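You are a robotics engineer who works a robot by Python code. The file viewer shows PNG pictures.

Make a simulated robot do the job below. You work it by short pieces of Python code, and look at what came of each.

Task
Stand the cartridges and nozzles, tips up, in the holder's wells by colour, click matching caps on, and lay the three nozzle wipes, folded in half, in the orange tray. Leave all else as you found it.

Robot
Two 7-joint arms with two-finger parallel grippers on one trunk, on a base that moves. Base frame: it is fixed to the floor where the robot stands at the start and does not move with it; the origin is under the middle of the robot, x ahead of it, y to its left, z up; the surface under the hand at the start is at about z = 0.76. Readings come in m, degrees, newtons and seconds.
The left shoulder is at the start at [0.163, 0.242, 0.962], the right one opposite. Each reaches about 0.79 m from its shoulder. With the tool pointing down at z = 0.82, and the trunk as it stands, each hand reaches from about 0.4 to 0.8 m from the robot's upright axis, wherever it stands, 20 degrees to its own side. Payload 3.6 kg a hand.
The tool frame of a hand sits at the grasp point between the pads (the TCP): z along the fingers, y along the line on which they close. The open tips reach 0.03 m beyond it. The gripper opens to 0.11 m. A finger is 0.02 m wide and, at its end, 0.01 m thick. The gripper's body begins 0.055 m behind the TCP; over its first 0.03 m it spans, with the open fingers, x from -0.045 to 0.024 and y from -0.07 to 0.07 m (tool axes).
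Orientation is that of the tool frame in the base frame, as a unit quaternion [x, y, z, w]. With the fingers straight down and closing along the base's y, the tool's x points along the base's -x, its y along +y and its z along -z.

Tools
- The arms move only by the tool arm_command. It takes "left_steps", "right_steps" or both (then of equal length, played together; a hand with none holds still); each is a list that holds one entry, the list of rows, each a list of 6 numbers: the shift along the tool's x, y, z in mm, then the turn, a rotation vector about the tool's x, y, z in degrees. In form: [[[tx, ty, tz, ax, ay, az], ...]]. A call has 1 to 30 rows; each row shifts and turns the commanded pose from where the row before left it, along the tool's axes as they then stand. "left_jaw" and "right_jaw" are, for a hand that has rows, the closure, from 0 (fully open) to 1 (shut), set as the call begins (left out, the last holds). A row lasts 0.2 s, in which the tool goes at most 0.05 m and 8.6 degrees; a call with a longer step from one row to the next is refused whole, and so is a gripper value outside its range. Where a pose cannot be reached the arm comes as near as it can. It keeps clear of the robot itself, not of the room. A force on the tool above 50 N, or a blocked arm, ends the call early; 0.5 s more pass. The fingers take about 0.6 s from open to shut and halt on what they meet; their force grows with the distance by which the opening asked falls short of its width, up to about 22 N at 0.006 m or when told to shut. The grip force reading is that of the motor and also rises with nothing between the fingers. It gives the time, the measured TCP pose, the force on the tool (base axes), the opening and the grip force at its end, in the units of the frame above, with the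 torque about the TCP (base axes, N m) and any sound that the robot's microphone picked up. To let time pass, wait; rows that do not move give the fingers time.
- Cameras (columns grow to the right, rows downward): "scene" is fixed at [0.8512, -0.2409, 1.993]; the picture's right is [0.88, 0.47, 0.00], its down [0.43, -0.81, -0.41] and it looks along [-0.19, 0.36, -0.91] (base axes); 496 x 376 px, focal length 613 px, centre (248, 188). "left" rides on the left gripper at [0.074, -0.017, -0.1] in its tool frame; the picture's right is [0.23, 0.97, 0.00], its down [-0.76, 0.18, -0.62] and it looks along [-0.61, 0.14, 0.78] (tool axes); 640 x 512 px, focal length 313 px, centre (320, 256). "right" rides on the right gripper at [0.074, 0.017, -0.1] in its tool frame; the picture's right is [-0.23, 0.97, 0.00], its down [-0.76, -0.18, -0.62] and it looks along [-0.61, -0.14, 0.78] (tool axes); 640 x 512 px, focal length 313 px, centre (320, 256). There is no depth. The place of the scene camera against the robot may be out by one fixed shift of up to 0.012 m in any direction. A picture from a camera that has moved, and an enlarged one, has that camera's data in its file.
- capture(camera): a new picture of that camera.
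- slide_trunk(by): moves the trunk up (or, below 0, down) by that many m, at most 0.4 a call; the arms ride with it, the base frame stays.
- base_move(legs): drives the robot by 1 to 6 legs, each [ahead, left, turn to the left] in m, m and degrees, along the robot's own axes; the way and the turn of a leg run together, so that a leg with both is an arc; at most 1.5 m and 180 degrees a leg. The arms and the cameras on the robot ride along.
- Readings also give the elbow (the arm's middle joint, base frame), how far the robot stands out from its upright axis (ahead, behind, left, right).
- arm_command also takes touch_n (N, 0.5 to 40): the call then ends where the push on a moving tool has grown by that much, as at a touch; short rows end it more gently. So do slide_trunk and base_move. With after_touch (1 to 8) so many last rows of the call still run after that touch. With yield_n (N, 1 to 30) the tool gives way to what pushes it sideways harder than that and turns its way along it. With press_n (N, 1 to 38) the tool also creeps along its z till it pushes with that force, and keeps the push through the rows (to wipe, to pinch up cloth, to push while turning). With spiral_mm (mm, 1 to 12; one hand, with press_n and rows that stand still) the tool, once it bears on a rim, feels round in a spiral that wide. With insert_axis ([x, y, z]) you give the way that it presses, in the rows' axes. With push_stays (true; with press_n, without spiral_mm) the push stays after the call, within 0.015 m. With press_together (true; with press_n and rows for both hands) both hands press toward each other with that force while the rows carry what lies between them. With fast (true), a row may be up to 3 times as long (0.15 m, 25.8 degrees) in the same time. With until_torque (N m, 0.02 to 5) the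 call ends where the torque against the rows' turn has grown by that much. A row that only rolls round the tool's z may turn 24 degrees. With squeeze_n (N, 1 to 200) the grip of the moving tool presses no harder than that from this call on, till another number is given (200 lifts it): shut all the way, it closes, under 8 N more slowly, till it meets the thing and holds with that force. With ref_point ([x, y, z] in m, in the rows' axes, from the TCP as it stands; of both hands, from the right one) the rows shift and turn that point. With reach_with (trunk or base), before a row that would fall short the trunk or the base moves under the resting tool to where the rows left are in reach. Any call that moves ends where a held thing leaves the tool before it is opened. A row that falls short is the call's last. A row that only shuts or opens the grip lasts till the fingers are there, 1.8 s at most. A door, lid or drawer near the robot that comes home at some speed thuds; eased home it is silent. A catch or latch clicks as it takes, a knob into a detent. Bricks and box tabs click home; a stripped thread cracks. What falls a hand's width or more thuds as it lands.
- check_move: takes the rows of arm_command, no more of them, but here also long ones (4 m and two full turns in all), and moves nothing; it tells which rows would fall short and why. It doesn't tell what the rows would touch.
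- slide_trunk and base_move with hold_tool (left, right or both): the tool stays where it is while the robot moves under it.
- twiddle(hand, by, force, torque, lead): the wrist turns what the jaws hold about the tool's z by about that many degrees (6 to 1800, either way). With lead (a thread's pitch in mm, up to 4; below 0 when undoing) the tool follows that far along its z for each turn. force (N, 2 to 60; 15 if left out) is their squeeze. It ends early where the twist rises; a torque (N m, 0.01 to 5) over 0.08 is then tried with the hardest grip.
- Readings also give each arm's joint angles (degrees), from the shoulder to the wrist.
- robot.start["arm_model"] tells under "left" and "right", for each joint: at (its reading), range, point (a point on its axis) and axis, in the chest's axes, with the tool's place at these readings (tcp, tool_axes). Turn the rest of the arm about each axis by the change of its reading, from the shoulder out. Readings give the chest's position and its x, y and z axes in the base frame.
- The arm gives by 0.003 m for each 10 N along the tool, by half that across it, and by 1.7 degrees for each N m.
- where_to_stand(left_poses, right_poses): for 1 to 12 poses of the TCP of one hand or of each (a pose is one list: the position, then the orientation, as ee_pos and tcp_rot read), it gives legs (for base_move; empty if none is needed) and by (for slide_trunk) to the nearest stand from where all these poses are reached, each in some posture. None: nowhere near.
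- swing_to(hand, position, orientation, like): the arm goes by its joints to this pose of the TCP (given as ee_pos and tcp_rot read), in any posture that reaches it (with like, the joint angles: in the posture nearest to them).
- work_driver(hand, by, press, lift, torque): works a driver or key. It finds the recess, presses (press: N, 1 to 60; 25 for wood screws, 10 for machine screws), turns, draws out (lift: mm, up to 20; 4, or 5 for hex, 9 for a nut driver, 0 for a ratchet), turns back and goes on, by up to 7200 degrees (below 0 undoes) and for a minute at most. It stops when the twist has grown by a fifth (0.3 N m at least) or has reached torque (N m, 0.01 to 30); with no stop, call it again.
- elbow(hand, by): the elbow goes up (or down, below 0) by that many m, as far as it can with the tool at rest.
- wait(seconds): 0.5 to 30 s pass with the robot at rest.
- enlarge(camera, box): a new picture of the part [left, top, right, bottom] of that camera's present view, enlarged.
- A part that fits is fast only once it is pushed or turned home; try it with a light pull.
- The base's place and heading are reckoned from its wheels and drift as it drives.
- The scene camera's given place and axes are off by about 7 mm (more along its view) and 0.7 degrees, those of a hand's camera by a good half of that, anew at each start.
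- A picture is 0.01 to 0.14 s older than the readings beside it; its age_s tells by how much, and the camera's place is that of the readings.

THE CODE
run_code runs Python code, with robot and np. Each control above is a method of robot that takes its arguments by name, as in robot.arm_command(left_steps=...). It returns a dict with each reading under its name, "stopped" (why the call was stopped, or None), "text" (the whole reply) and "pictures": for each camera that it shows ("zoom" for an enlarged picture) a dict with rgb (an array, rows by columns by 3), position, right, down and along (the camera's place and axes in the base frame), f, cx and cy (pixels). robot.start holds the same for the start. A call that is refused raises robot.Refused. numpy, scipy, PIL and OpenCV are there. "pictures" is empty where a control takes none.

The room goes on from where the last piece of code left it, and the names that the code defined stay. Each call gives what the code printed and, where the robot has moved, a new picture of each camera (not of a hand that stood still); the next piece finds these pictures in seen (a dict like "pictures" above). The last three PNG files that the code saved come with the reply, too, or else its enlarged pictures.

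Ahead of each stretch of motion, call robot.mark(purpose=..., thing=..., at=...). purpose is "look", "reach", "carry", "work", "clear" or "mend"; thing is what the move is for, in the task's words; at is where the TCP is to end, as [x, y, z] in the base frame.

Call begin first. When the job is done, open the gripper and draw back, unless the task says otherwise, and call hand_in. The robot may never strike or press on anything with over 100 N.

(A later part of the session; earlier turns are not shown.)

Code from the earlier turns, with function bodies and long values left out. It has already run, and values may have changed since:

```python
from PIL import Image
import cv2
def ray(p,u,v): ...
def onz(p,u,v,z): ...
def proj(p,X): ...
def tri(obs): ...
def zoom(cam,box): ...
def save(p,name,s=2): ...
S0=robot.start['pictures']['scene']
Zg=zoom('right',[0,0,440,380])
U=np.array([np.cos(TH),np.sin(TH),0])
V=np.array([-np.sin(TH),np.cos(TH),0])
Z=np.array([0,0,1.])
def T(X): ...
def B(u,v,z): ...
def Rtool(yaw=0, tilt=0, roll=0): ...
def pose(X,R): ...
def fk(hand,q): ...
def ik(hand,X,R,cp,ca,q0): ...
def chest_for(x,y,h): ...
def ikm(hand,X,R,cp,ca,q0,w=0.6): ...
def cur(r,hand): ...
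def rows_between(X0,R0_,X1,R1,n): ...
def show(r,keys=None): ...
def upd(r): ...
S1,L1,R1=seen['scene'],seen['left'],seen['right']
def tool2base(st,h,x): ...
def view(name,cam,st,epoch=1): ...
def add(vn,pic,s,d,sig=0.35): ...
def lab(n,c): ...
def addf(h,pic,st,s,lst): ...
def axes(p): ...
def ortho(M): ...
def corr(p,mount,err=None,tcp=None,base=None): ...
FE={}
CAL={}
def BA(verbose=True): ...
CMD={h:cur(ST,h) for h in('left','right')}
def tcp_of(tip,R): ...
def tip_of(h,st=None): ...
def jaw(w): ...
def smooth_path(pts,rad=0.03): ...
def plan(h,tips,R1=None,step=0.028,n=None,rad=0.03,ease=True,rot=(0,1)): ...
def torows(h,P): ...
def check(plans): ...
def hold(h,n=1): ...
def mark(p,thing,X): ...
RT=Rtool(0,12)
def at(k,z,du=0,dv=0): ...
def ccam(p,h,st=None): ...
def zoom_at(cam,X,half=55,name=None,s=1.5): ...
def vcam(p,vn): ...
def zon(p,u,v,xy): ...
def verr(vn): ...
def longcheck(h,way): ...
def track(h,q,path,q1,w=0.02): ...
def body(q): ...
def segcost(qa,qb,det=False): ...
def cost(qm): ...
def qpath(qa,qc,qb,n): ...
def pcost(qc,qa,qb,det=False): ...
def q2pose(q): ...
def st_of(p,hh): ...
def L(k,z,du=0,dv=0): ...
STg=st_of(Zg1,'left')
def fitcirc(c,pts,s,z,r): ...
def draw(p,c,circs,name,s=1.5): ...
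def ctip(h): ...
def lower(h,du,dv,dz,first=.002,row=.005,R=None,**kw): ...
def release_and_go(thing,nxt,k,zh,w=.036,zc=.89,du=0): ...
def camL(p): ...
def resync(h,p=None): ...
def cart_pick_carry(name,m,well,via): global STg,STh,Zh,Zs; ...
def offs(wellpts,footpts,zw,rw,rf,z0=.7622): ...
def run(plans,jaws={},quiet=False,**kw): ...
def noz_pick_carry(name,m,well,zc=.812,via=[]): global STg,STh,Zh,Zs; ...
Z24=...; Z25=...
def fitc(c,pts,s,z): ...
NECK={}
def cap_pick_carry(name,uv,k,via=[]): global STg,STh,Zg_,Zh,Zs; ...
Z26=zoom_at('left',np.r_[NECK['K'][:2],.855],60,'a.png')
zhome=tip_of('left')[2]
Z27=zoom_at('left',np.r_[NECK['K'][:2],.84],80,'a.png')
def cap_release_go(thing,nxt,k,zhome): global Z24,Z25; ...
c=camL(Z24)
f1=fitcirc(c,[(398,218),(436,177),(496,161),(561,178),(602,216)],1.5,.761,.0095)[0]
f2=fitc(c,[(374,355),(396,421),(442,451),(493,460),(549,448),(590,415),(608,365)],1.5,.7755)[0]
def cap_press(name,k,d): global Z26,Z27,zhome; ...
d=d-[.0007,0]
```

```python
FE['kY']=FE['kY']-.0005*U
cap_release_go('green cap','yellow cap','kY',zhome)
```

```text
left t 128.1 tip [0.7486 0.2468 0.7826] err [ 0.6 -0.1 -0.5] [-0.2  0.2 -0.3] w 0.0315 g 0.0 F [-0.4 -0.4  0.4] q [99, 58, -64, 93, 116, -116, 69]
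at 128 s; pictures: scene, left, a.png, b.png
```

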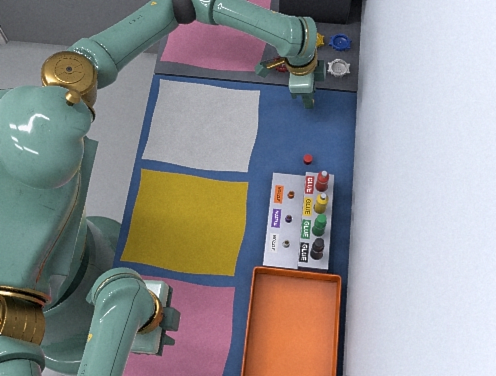

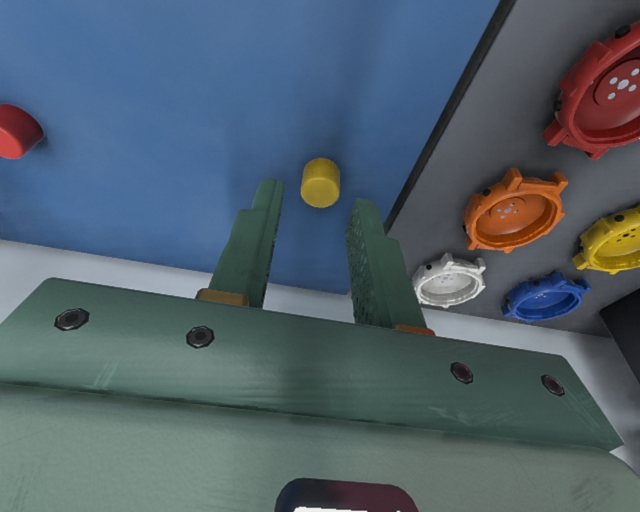

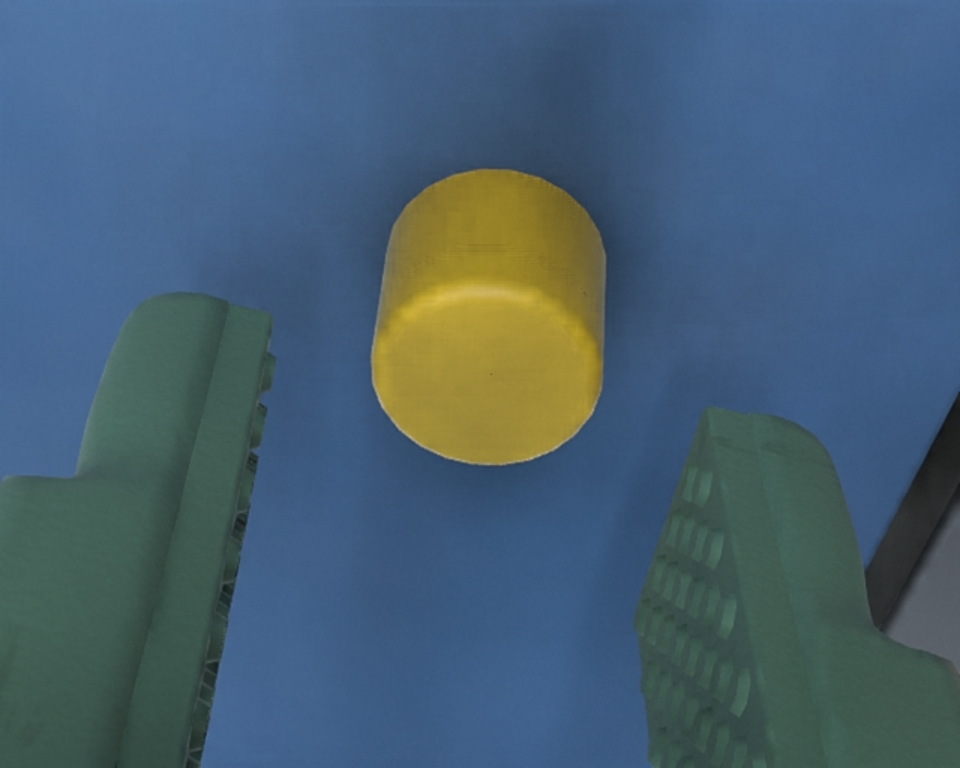

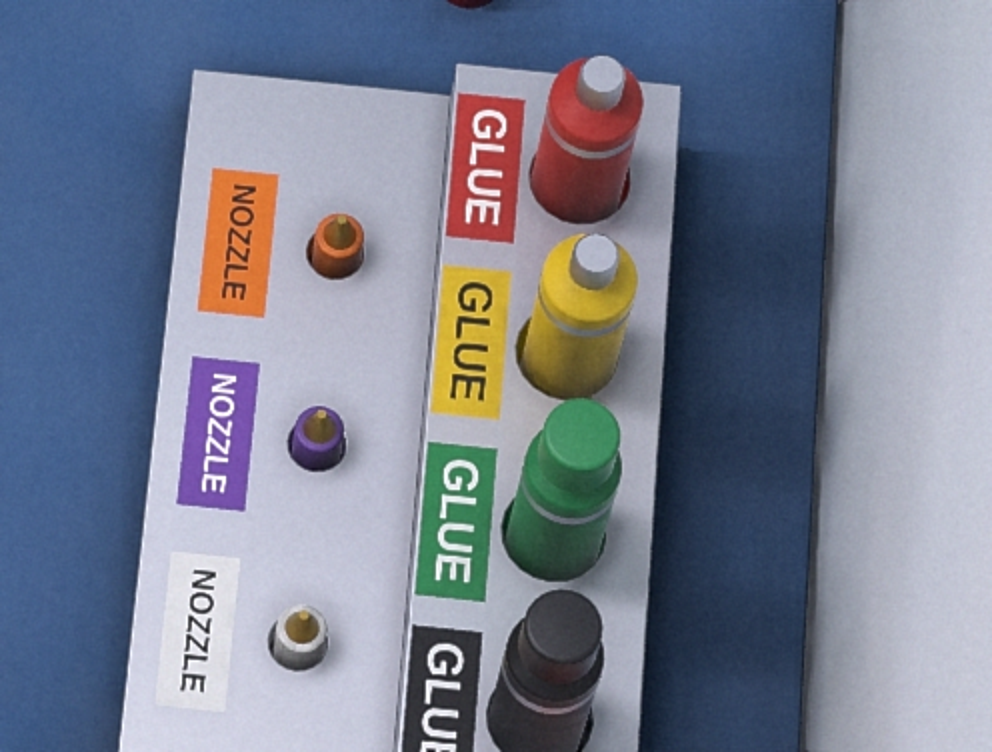

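```python
c=camL(Z24)
f1=fitcirc(c,[(394,224),(432,184),(492,168),(557,185),(597,222)],1.5,.761,.0095)[0];f2=fitc(c,[(371,360),(392,425),(438,456),(489,465),(545,453),(586,420),(604,370)],1.5,.7755)[0]
print(f1,f2)
cap_pick_carry('yellow cap',(f1+f2[:2])/2,'Y')
```

```text
[0.7467 0.2467] [0.7471 0.2465 0.0094]
left t 129.8 tip [0.7486 0.2476 0.7618] err [ 0.8  0.2 -1.1] [-0.3  0.3 -0.2] w 0.018 g 21.9 F [-0.1 -0.6  0.3] q [96, 59, -63, 93, 113, -112, 67]
left t 133.4 tip [ 0.7919 -0.0231  0.8687] err [ 0.1 -0.2  0.5] [-0.2 -0.  -0. ] w 0.018 g 21.7 F [-0.1 -0.3  0.4] q [119, 19, -75, 75, 124, -125, 98]
at 133 s; pictures: scene, left, c.png, a.png, b.png
```

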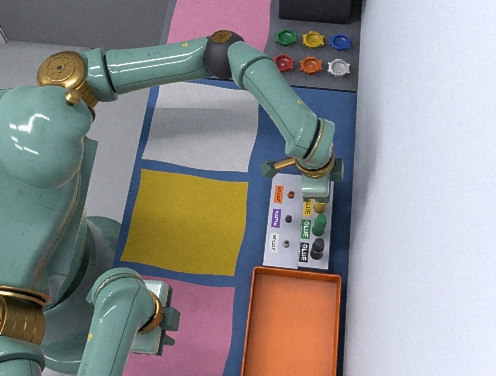

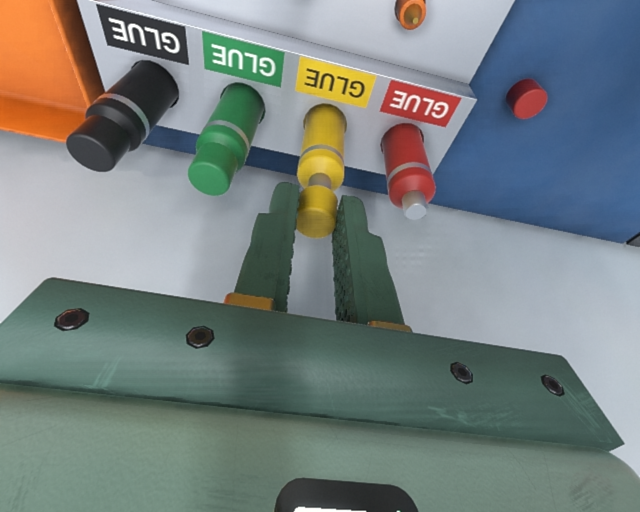

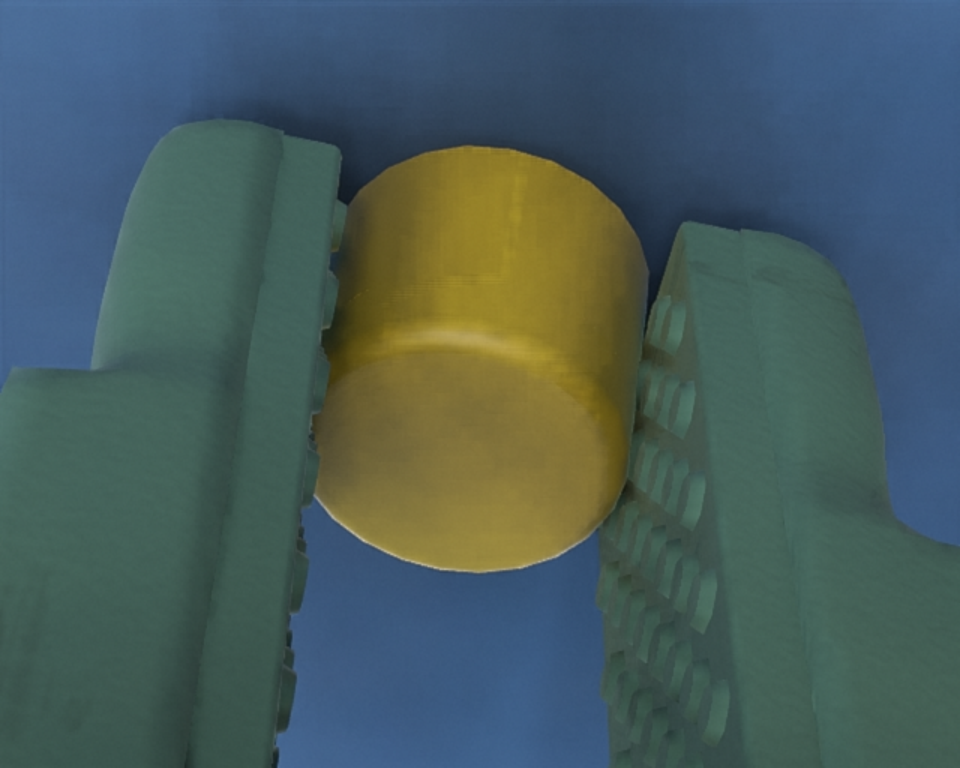

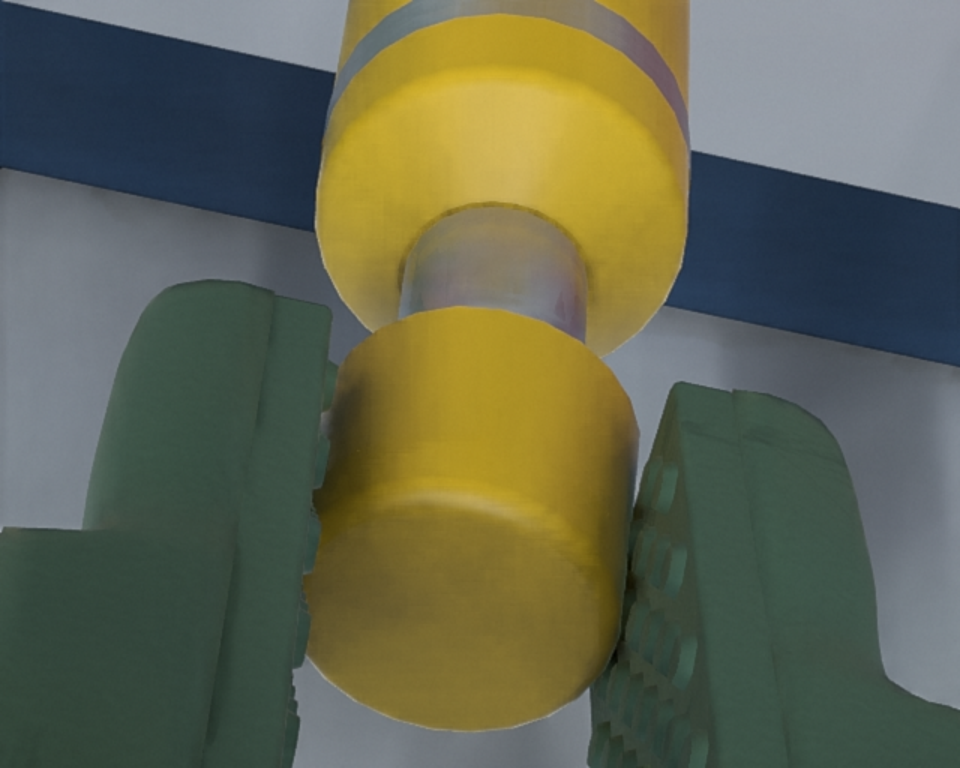

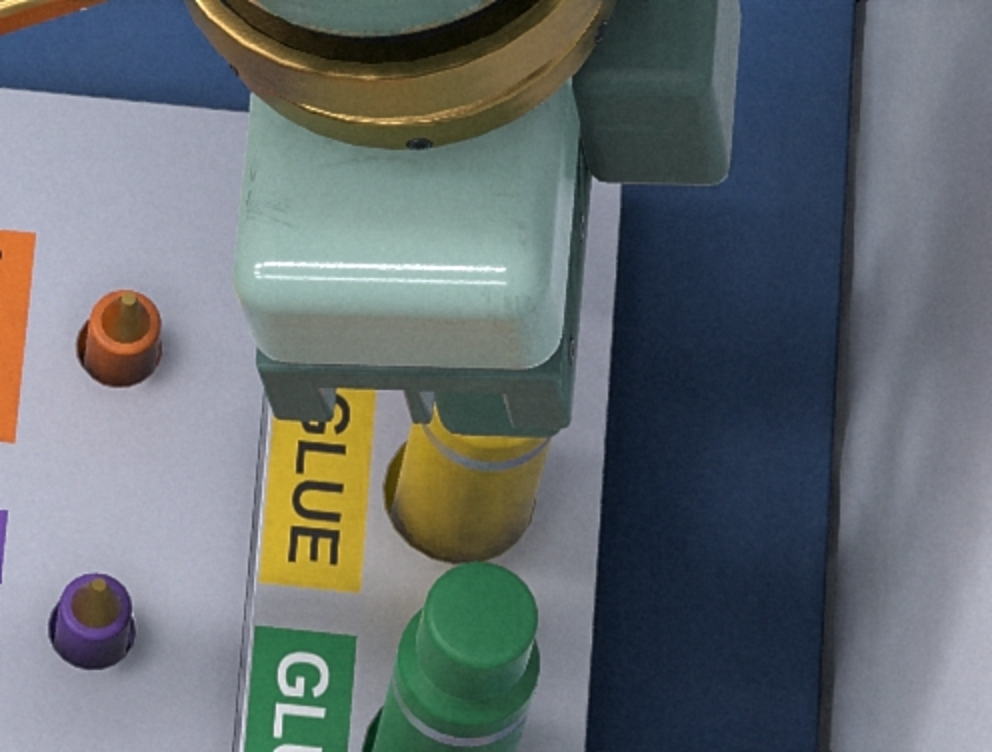

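```python
d,zf=offs([(405,264),(436,221),(496,203),(556,227),(585,269)],[(343,360),(398,321),(473,306),(553,325),(616,374)],.8522,.0057,.0095,z0=.7615)
d=d-[.0007,0]
if np.abs(d).max()<.002: cap_press('yellow cap','Y',d)
```

```text
well (array([ 0.7908, -0.0238]), array([ 0.1, -0.1,  0.1, -0.1,  0.1])) foot (array([ 0.7898, -0.0241]), array([-0.1, -0. ,  0.1, -0. , -0.1])) zf 0.8686 shift mm [1.  0.3]
left t 135.5 tip [ 0.7914 -0.0229  0.8538] err [-0.9 -0.2  7.4] [-0.3 -0.4 -0.2] w 0.018 g 22.5 F [-0.5  0.4 15.5] q [117, 20, -75, 77, 122, -123, 97]
    ['heard: snap']
cap foot z 0.8534773015609
left t 136.5 tip [ 0.792  -0.0233  0.858 ] err [ 0.  -0.6  0.1] [-0.2  0.1 -0.2] w 0.018 g 21.9 F [-0.1 -0.2 -0.4] q [118, 19, -75, 76, 123, -124, 98]
at 137 s; pictures: scene, left, a.png, b.png
```

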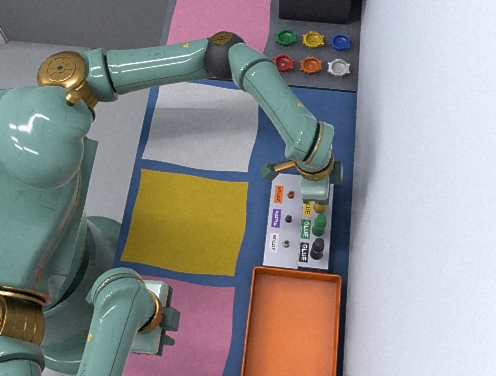

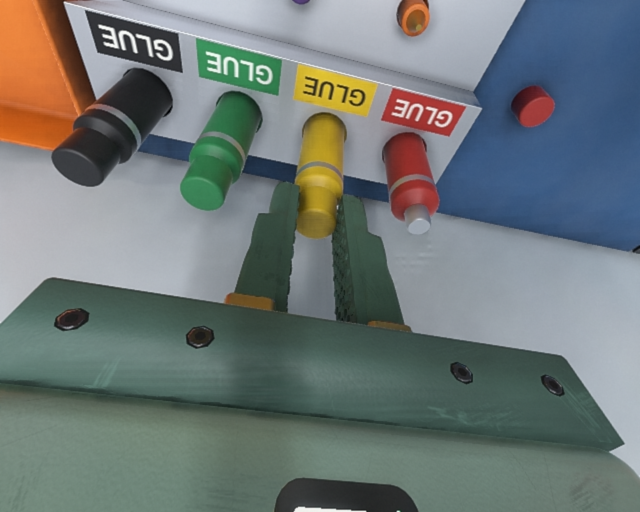

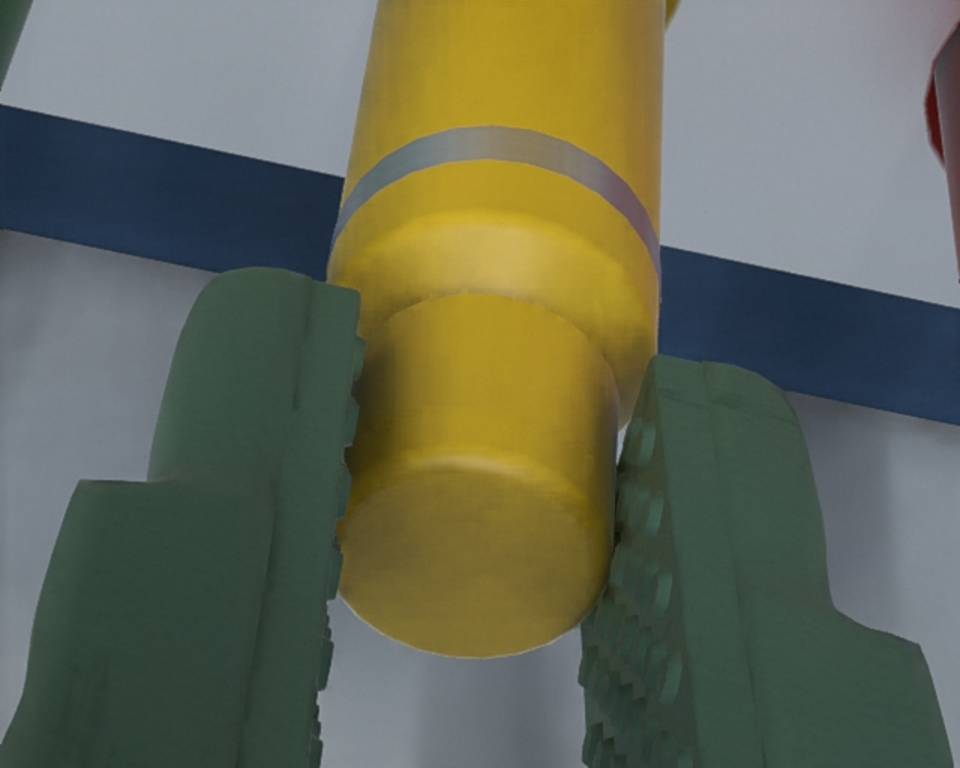

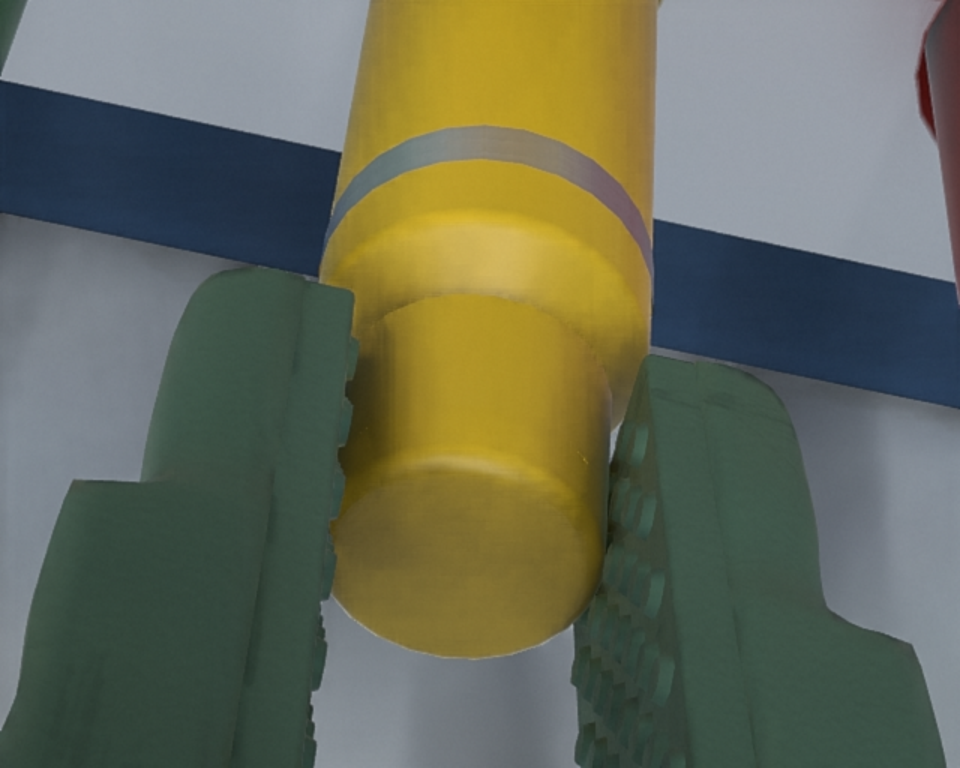

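```python
cap_release_go('yellow cap','red cap','kR',zhome)
```

```text
left t 140.2 tip [0.7568 0.1012 0.7828] err [ 0.2  0.3 -0.3] [-0.1  0.2 -0.3] w 0.032 g 0.0 F [-0.4 -0.4  0.3] q [104, 42, -70, 96, 115, -119, 90]
at 140 s; pictures: scene, left, a.png, b.png
```

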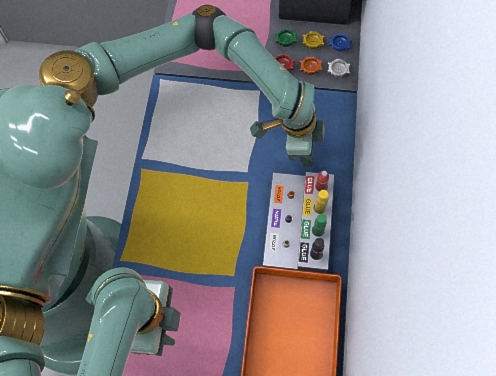

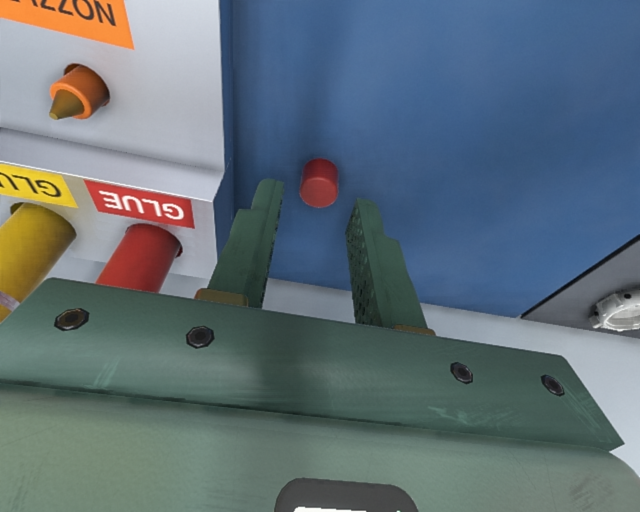

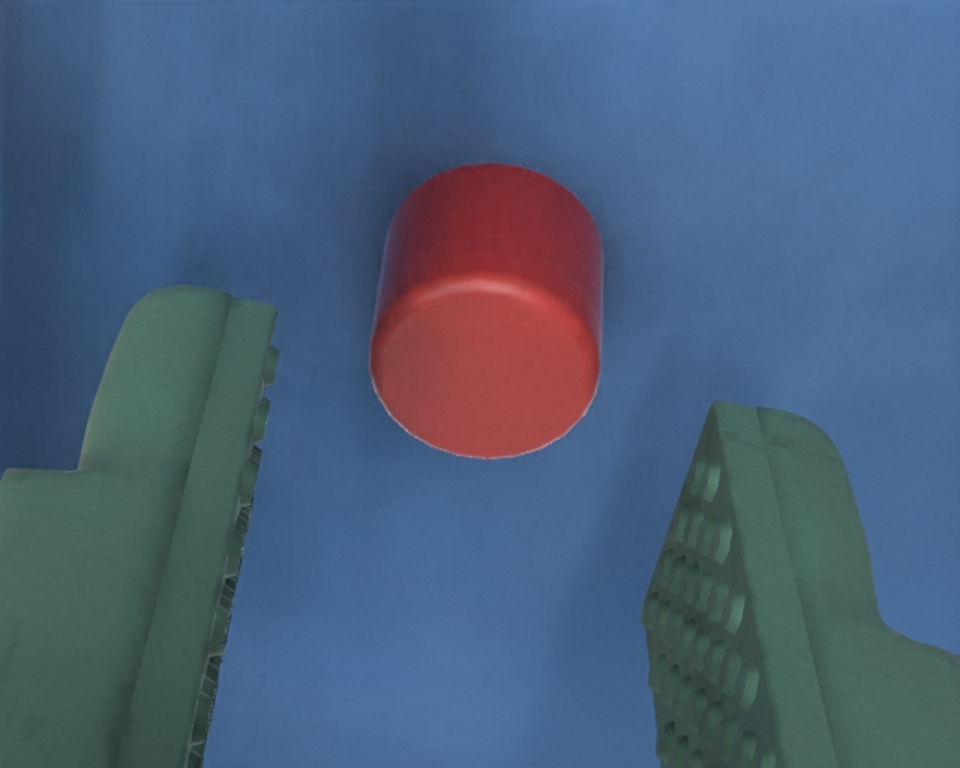

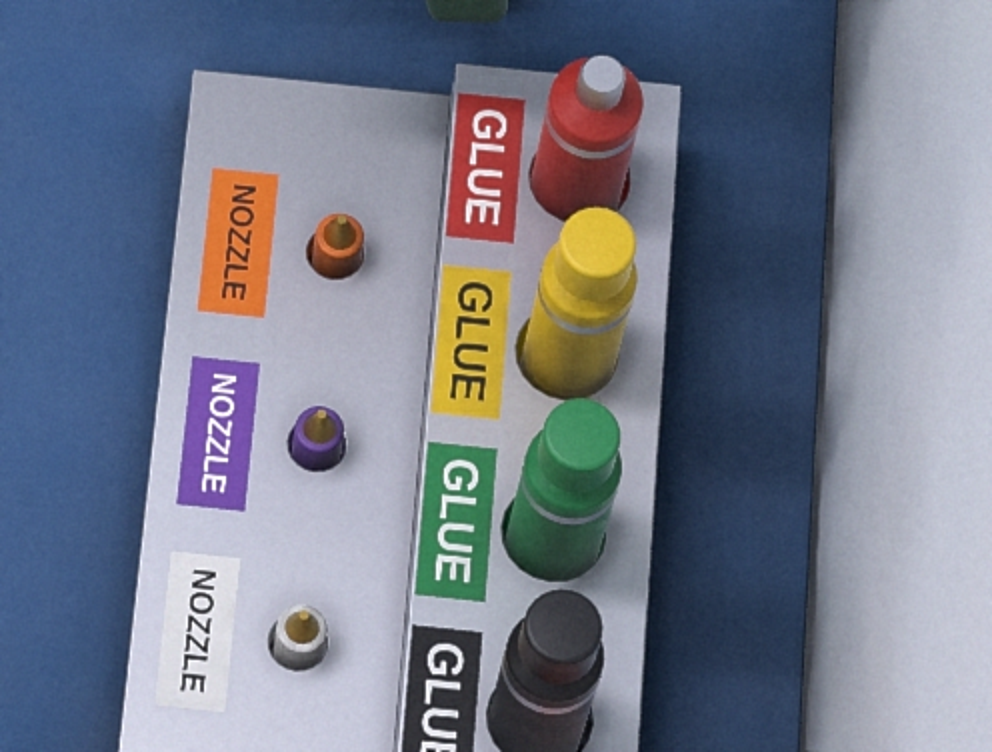

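```python
c=camL(Z24)
f1=fitcirc(c,[(392,219),(430,179),(490,163),(555,180),(595,217)],1.5,.761,.0095)[0];f2=fitc(c,[(370,355),(391,419),(437,449),(487,458),(543,446),(583,414),(601,364)],1.5,.7755)[0]
print(f1,f2)
cap_pick_carry('red cap',(f1+f2[:2])/2,'R')
```

```text
[0.755  0.1004] [0.7552 0.1003 0.0094]
left t 141.7 tip [0.7561 0.101  0.7625] err [ 0.2 -0.3 -0.4] [-0.1  0.2 -0.2] w 0.0177 g 21.9 F [-0.1 -0.4  0.1] q [101, 42, -70, 97, 112, -117, 89]
left t 143.9 tip [0.7908 0.0265 0.868 ] err [ 0.5  0.2 -0.1] [-0.2  0.1 -0.2] w 0.0177 g 21.8 F [-0.2 -0.1  0.4] q [118, 26, -73, 79, 125, -126, 95]
at 144 s; pictures: scene, left, c.png, a.png, b.png
```

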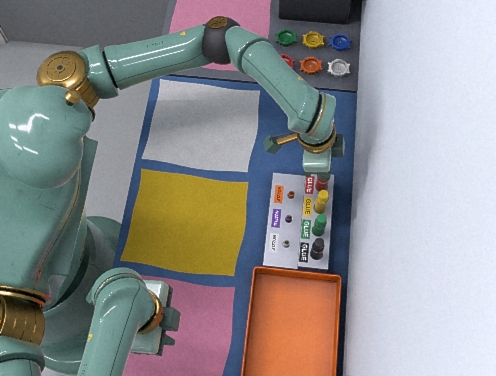

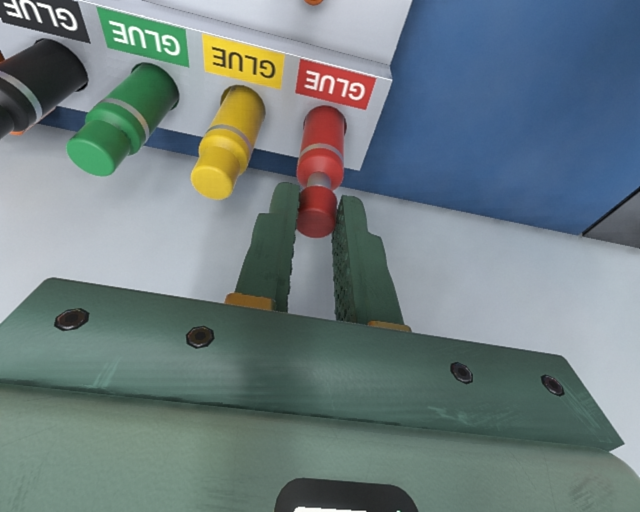

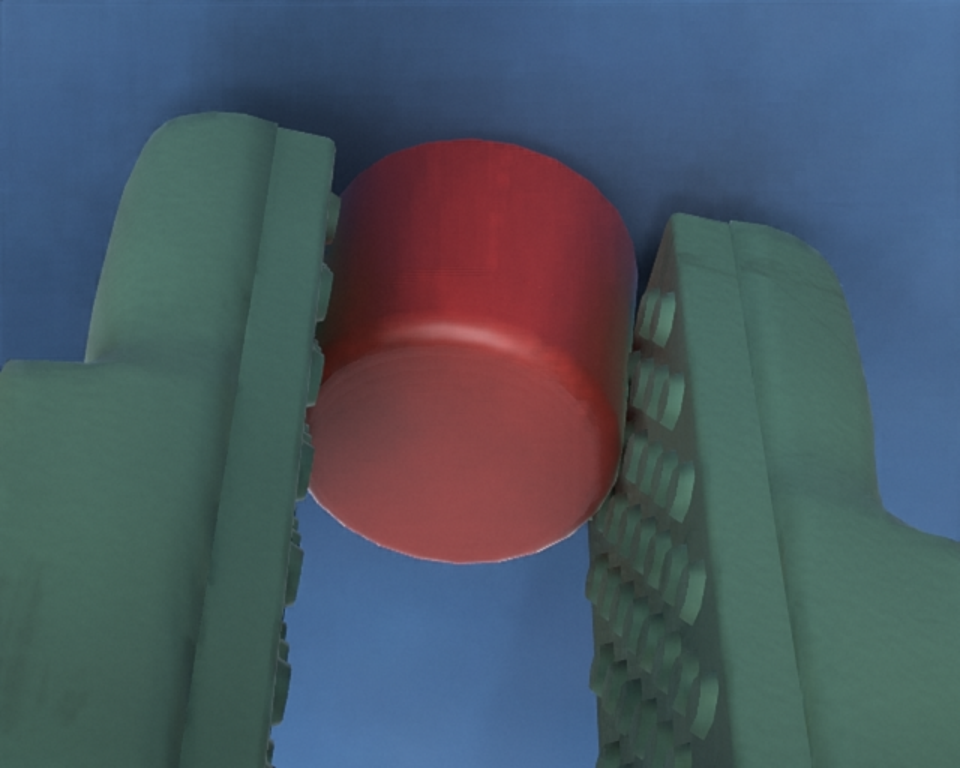

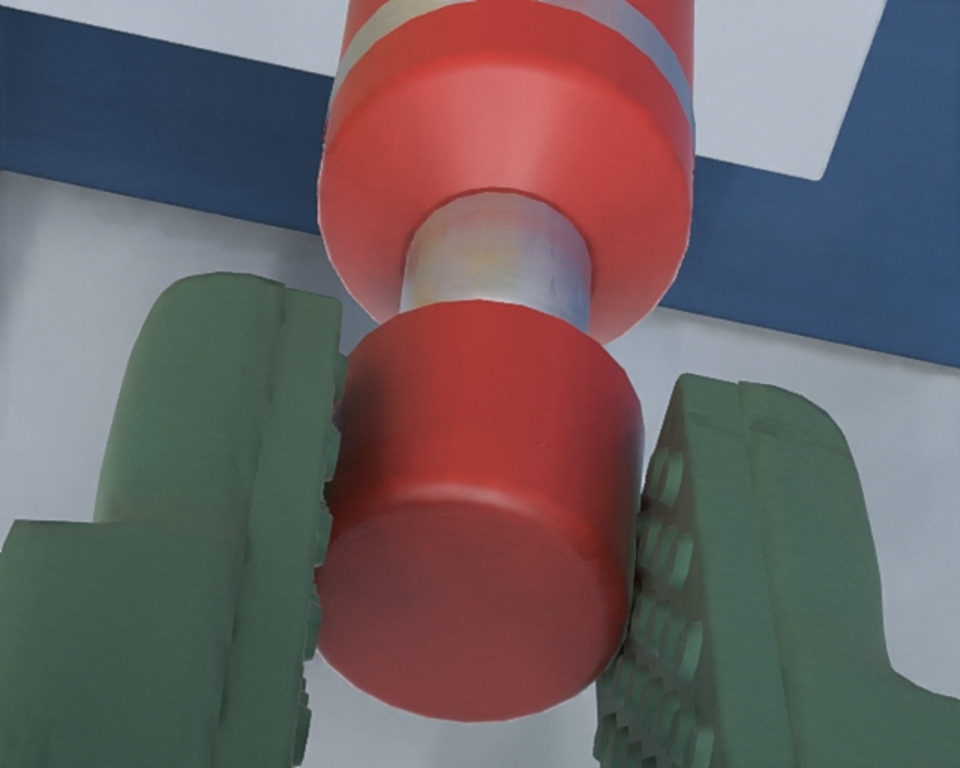

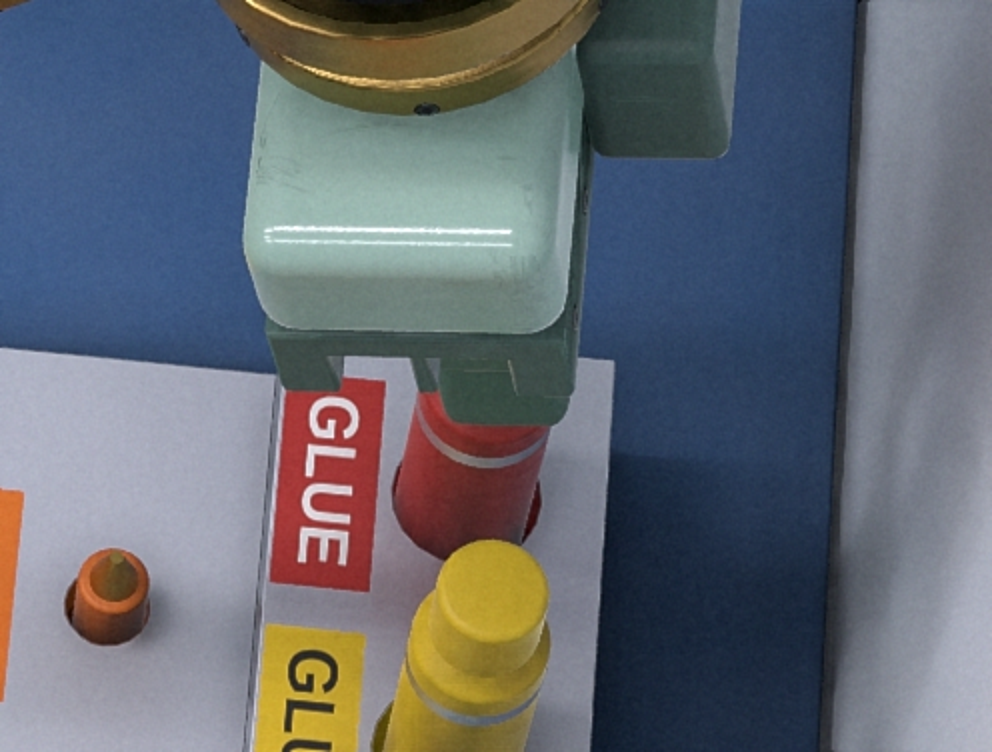

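```python
d,zf=offs([(408,251),(439,208),(499,189),(559,213),(589,256)],[(350,350),(405,313),(480,299),(560,317),(622,365)],.8522,.0057,.0095,z0=.7615)
d=d-[.0005,0]
if np.abs(d).max()<.002: cap_press('red cap','R',d)
```

```text
well (array([0.7887, 0.0253]), array([ 0.1, -0.1,  0.1, -0.1,  0.1])) foot (array([0.7892, 0.0254]), array([ 0., -0.,  0.,  0., -0.])) zf 0.8671 shift mm [-0.5 -0.1]
left t 146.1 tip [0.7895 0.0267 0.8541] err [-0.1  0.5  7.7] [-0.2 -0.3 -0.2] w 0.0177 g 21.7 F [-0.9  0.2 15.5] q [115, 27, -73, 81, 122, -124, 95]
    ['heard: snap']
cap foot z 0.8530627071532345
left t 147.0 tip [0.7894 0.0261 0.8577] err [ 0.1 -0.1 -0.5] [-0.2  0.1 -0.2] w 0.0177 g 21.8 F [-0.1 -0.2 -0.2] q [116, 26, -74, 81, 124, -125, 95]
at 147 s; pictures: scene, left, a.png, b.png
```

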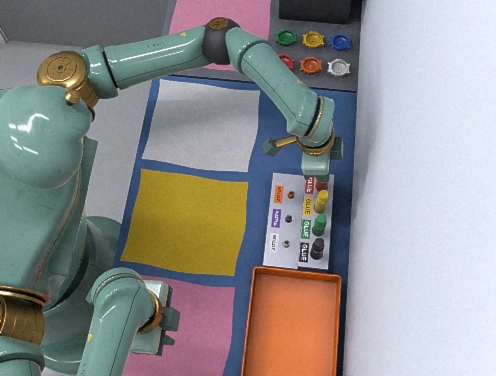

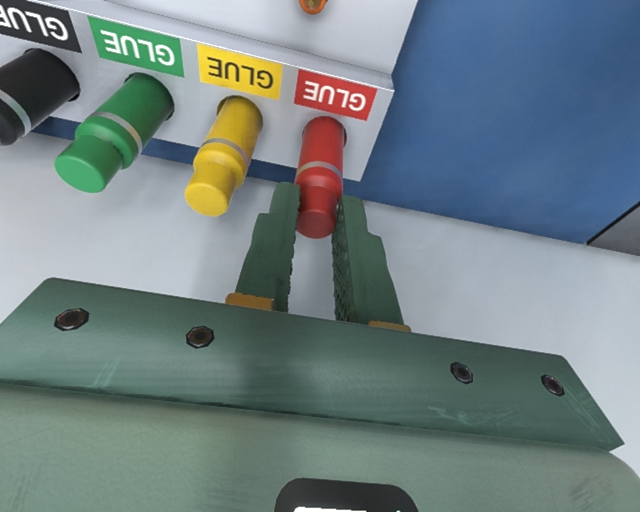

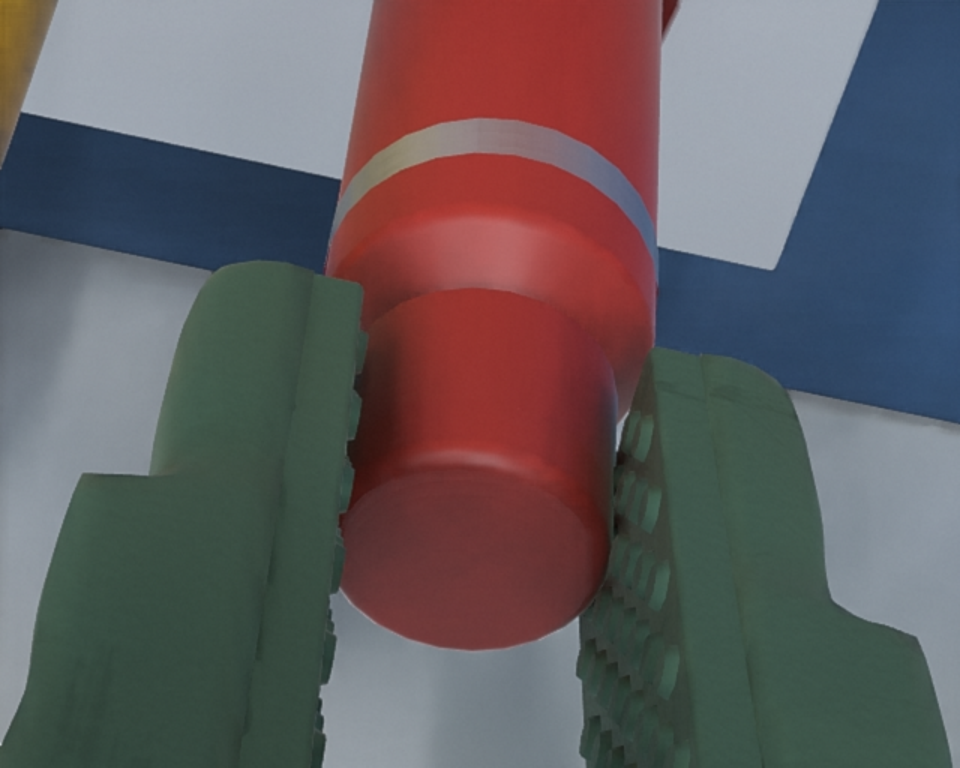

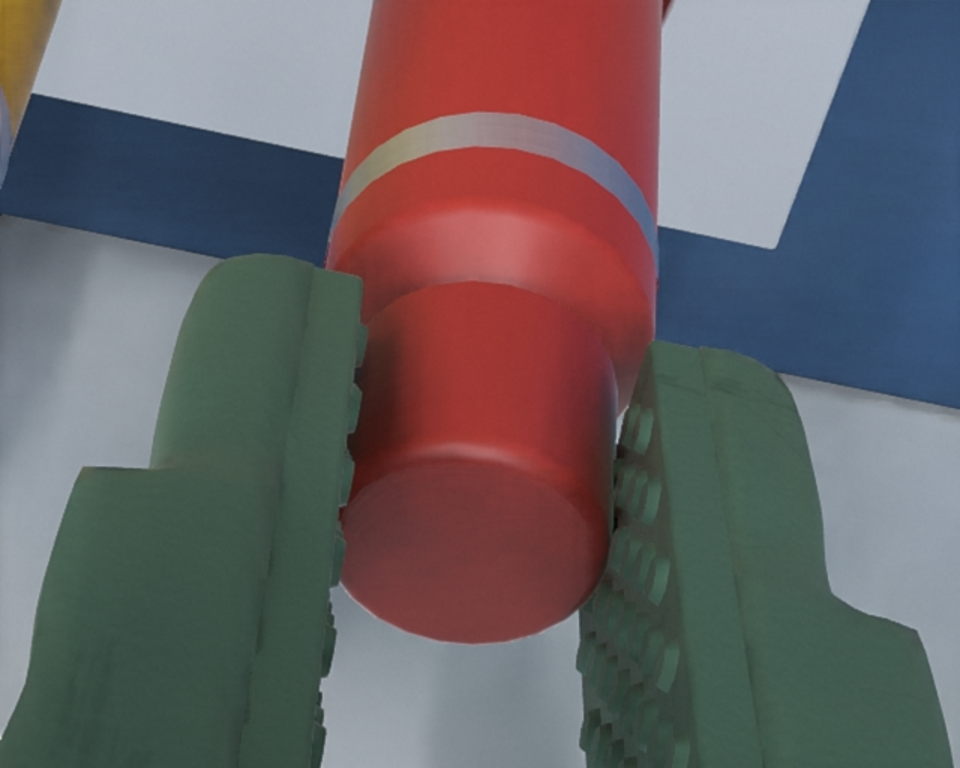

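```python
cap_release_go('red cap',None,None,zhome)
Zy=zoom('scene',[110,160,270,290]);save(Zy,'a.png',2)
Rf=robot.capture(camera='right')['pictures']['right'];save(Rf,'b.png',1.5)
Zt=zoom('scene',[225,255,365,376]);save(Zt,'c.png',2)
```

```text
at 148 s; pictures: scene, left, a.png, b.png, c.png
```

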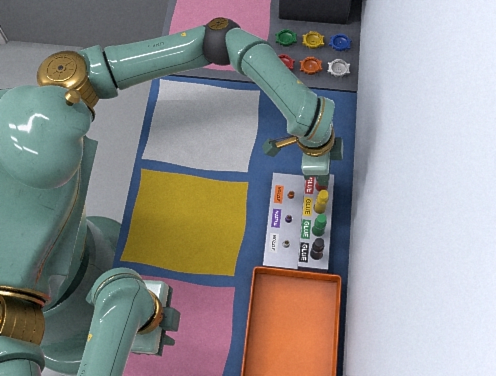

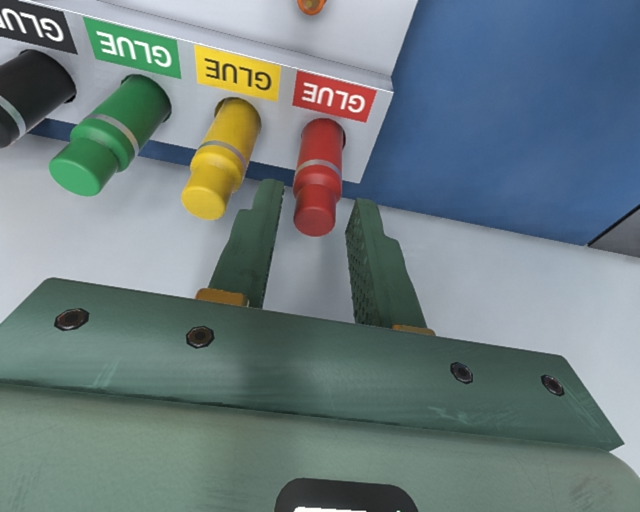

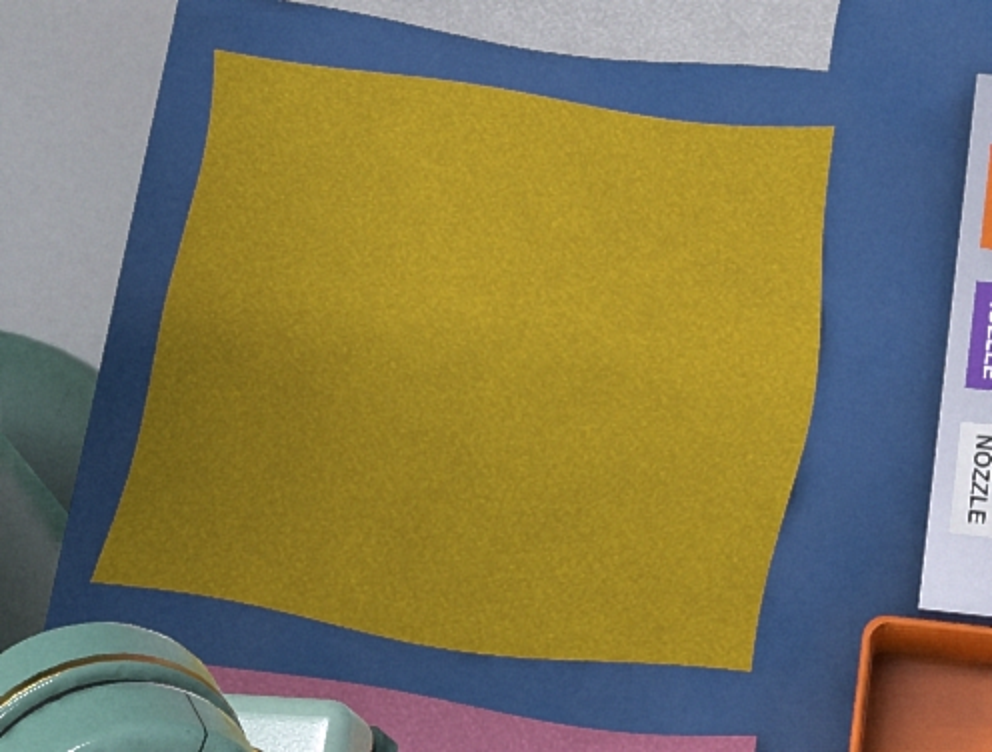

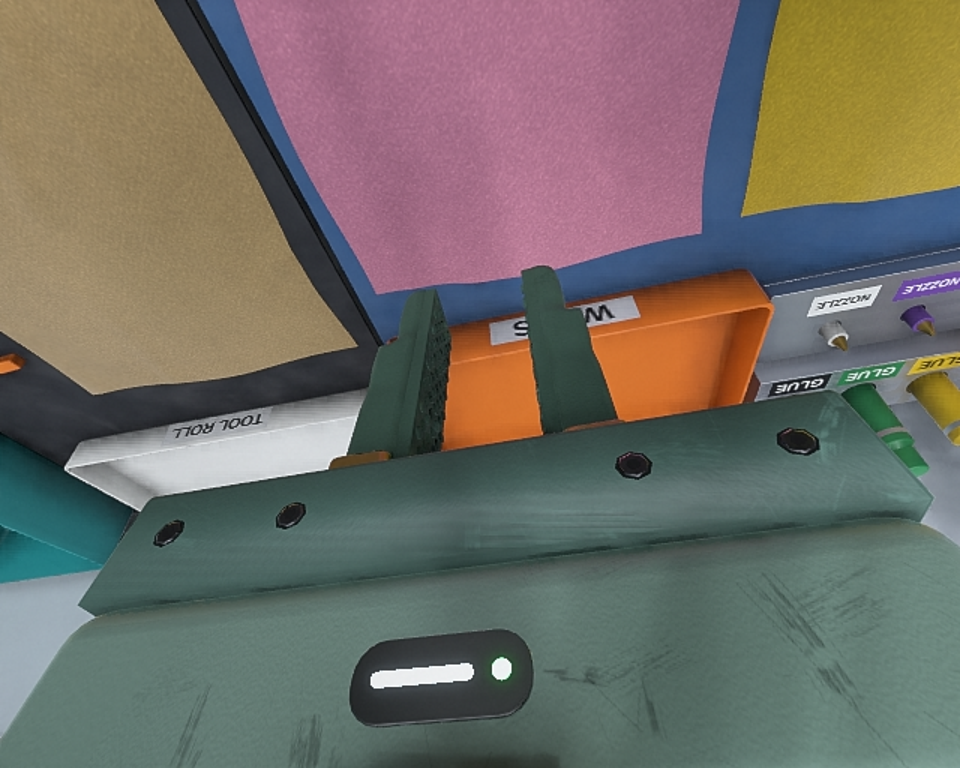

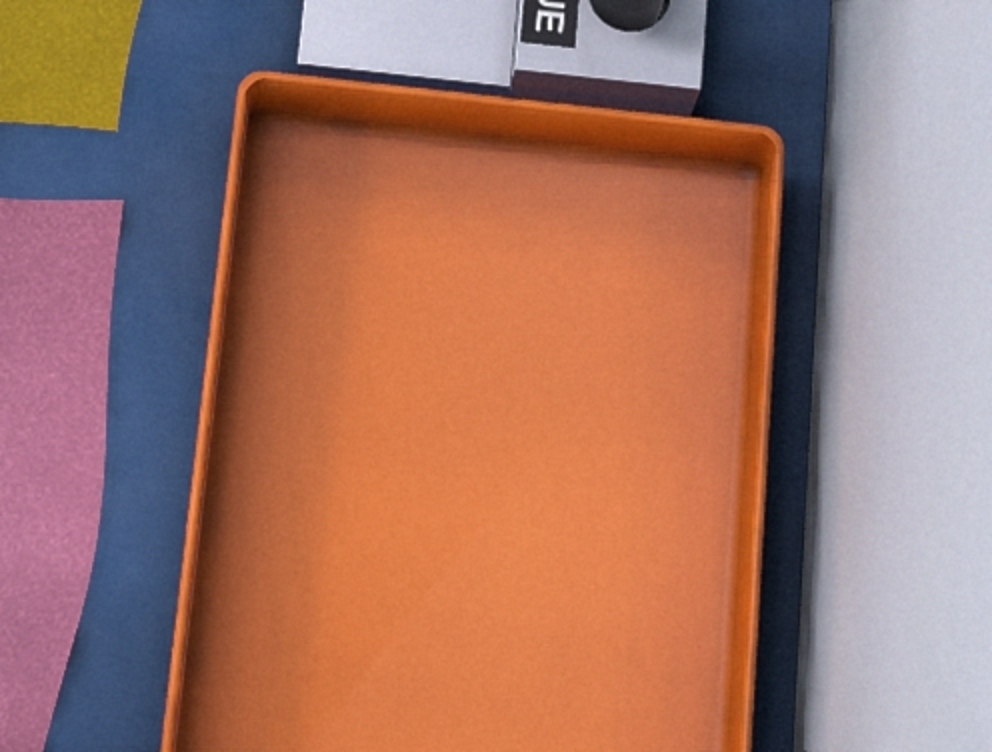

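```python
def topdown(p,c,z,u0,u1,v0,v1,res=0.001,grid=.05):
    us=np.arange(u1,u0,-res);vs=np.arange(v1,v0,-res);UU,VV=np.meshgrid(us,vs,indexing='ij')
    X=UU[...,None]*U+VV[...,None]*V+z*Z-np.array(c['position'])
    zz=X@np.array(c['along']);mx=(c['cx']+c['f']*(X@np.array(c['right']))/zz-.5).astype(np.float32);my=(c['cy']+c['f']*(X@np.array(c['down']))/zz-.5).astype(np.float32)
    im=cv2.remap(np.array(p['rgb']).astype(np.uint8),mx,my,cv2.INTER_CUBIC)
    if grid:
        for u in np.arange(np.ceil(u0/grid)*grid,u1,grid):
            y=int(round((u1-u)/res));im[min(y,im.shape[0]-1),::4]=0;cv2.putText(im,'%.2f'%u,(2,y-2),0,.38,(255,255,255),1)
        for v in np.arange(np.ceil(v0/grid)*grid,v1,grid):
            x=int(round((v1-v)/res));im[::4,min(x,im.shape[1]-1)]=0;cv2.putText(im,'%.2f'%v,(x-14,11),0,.38,(255,255,255),1)
    return im
Sn=robot.capture(camera='scene')['pictures']['scene']
Image.fromarray(topdown(S0,ccam(S0,'scene'),.7625,.33,.9,-.5,.35)).save('a.png')
Image.fromarray(np.vstack([topdown(Rf,ccam(Rf,'right'),.7625,.45,.75,-.6,-.05),topdown(R1,vcam(R1,'R1'),.80,.55,.9,-.6,-.05)])).save('b.png')
cs=ccam(Zt,'scene')
print('tray rim outer',[T(onz(cs,u/2,v/2,.80)) for u,v in [(238,85),(260,71),(765,126),(784,145),(161,750),(755,750)]])
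print('tray rim inner',[T(onz(cs,u/2,v/2,.80)) for u,v in [(247,90),(262,80),(760,134),(774,150),(170,750),(745,750)]])
print('tray floor',[T(onz(cs,u/2,v/2,.766)) for u,v in [(253,112),(757,170),(182,750),(728,750)]])
cs=ccam(Zy,'scene');print('yellow',[T(onz(cs,u/2,v/2,.7625)) for u,v in [(215,50),(834,126),(751,671),(90,581),(525,92),(818,390),(430,648),(160,320)]])
cr=ccam(Rf,'right');print('pink far',[T(onz(cr,u/1.5,v/1.5,.7625)) for u,v in [(375,294),(702,233)]])
g=corr(Zg,CAL['right'],CAL['armright']+CAL['vR0'],np.array(robot.start['right_ee_pos']),CAL['ep0']);print('pink near',[T(onz(g,u/1.5,v/1.5,.7625)) for u,v in [(506,164),(206,402),(751,525)]])
for k in('w1','w2','w3','y1','y2','y3','p1','p2'):print(k,T(FE[k]))
print('w4',T(onz(ccam(Sn,'scene'),160,80,.7625)))
```

```text
tray rim outer [array([ 0.6675, -0.1705,  0.8   ]), array([ 0.674 , -0.1651,  0.8   ]), array([ 0.8357, -0.1644,  0.8   ]), array([ 0.8421, -0.1699,  0.8   ]), array([ 0.6685, -0.3771,  0.8   ]), array([ 0.8443, -0.3562,  0.8   ])]
tray rim inner [array([ 0.6706, -0.1719,  0.8   ]), array([ 0.675, -0.168,  0.8  ]), array([ 0.8343, -0.1672,  0.8   ]), array([ 0.839 , -0.1719,  0.8   ]), array([ 0.6712, -0.3768,  0.8   ]), array([ 0.8413, -0.3565,  0.8   ])]
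tray floor [array([ 0.6722, -0.1691,  0.766 ]), array([ 0.8376, -0.1693,  0.766 ]), array([ 0.6737, -0.3723,  0.766 ]), array([ 0.8399, -0.3525,  0.766 ])]
yellow [array([0.3936, 0.0388, 0.7625]), array([0.6324, 0.0342, 0.7625]), array([ 0.6285, -0.1795,  0.7625]), array([ 0.3892, -0.1742,  0.7625]), array([0.5142, 0.0348, 0.7625]), array([ 0.6392, -0.0718,  0.7625]), array([ 0.5143, -0.1844,  0.7625]), array([ 0.3944, -0.0726,  0.7625])]
pink far [array([ 0.6265, -0.4169,  0.7625]), array([ 0.6324, -0.2029,  0.7625])]
pink near [array([ 0.3945, -0.1965,  0.7625]), array([ 0.3908, -0.4097,  0.7625]), array([ 0.6328, -0.2027,  0.7625])]
w1 [0.6309 0.2715 0.7619]
w2 [0.6272 0.0575 0.7619]
w3 [0.3899 0.0635 0.7619]
y1 [0.6325 0.034  0.7619]
y2 [ 0.6281 -0.1793  0.7619]
y3 [ 0.3897 -0.1741  0.7619]
p1 [ 0.6338 -0.2028  0.7619]
p2 [ 0.3945 -0.1969  0.7619]
w4 [0.3932 0.273  0.7625]
at 148 s; pictures: a.png, b.png
```

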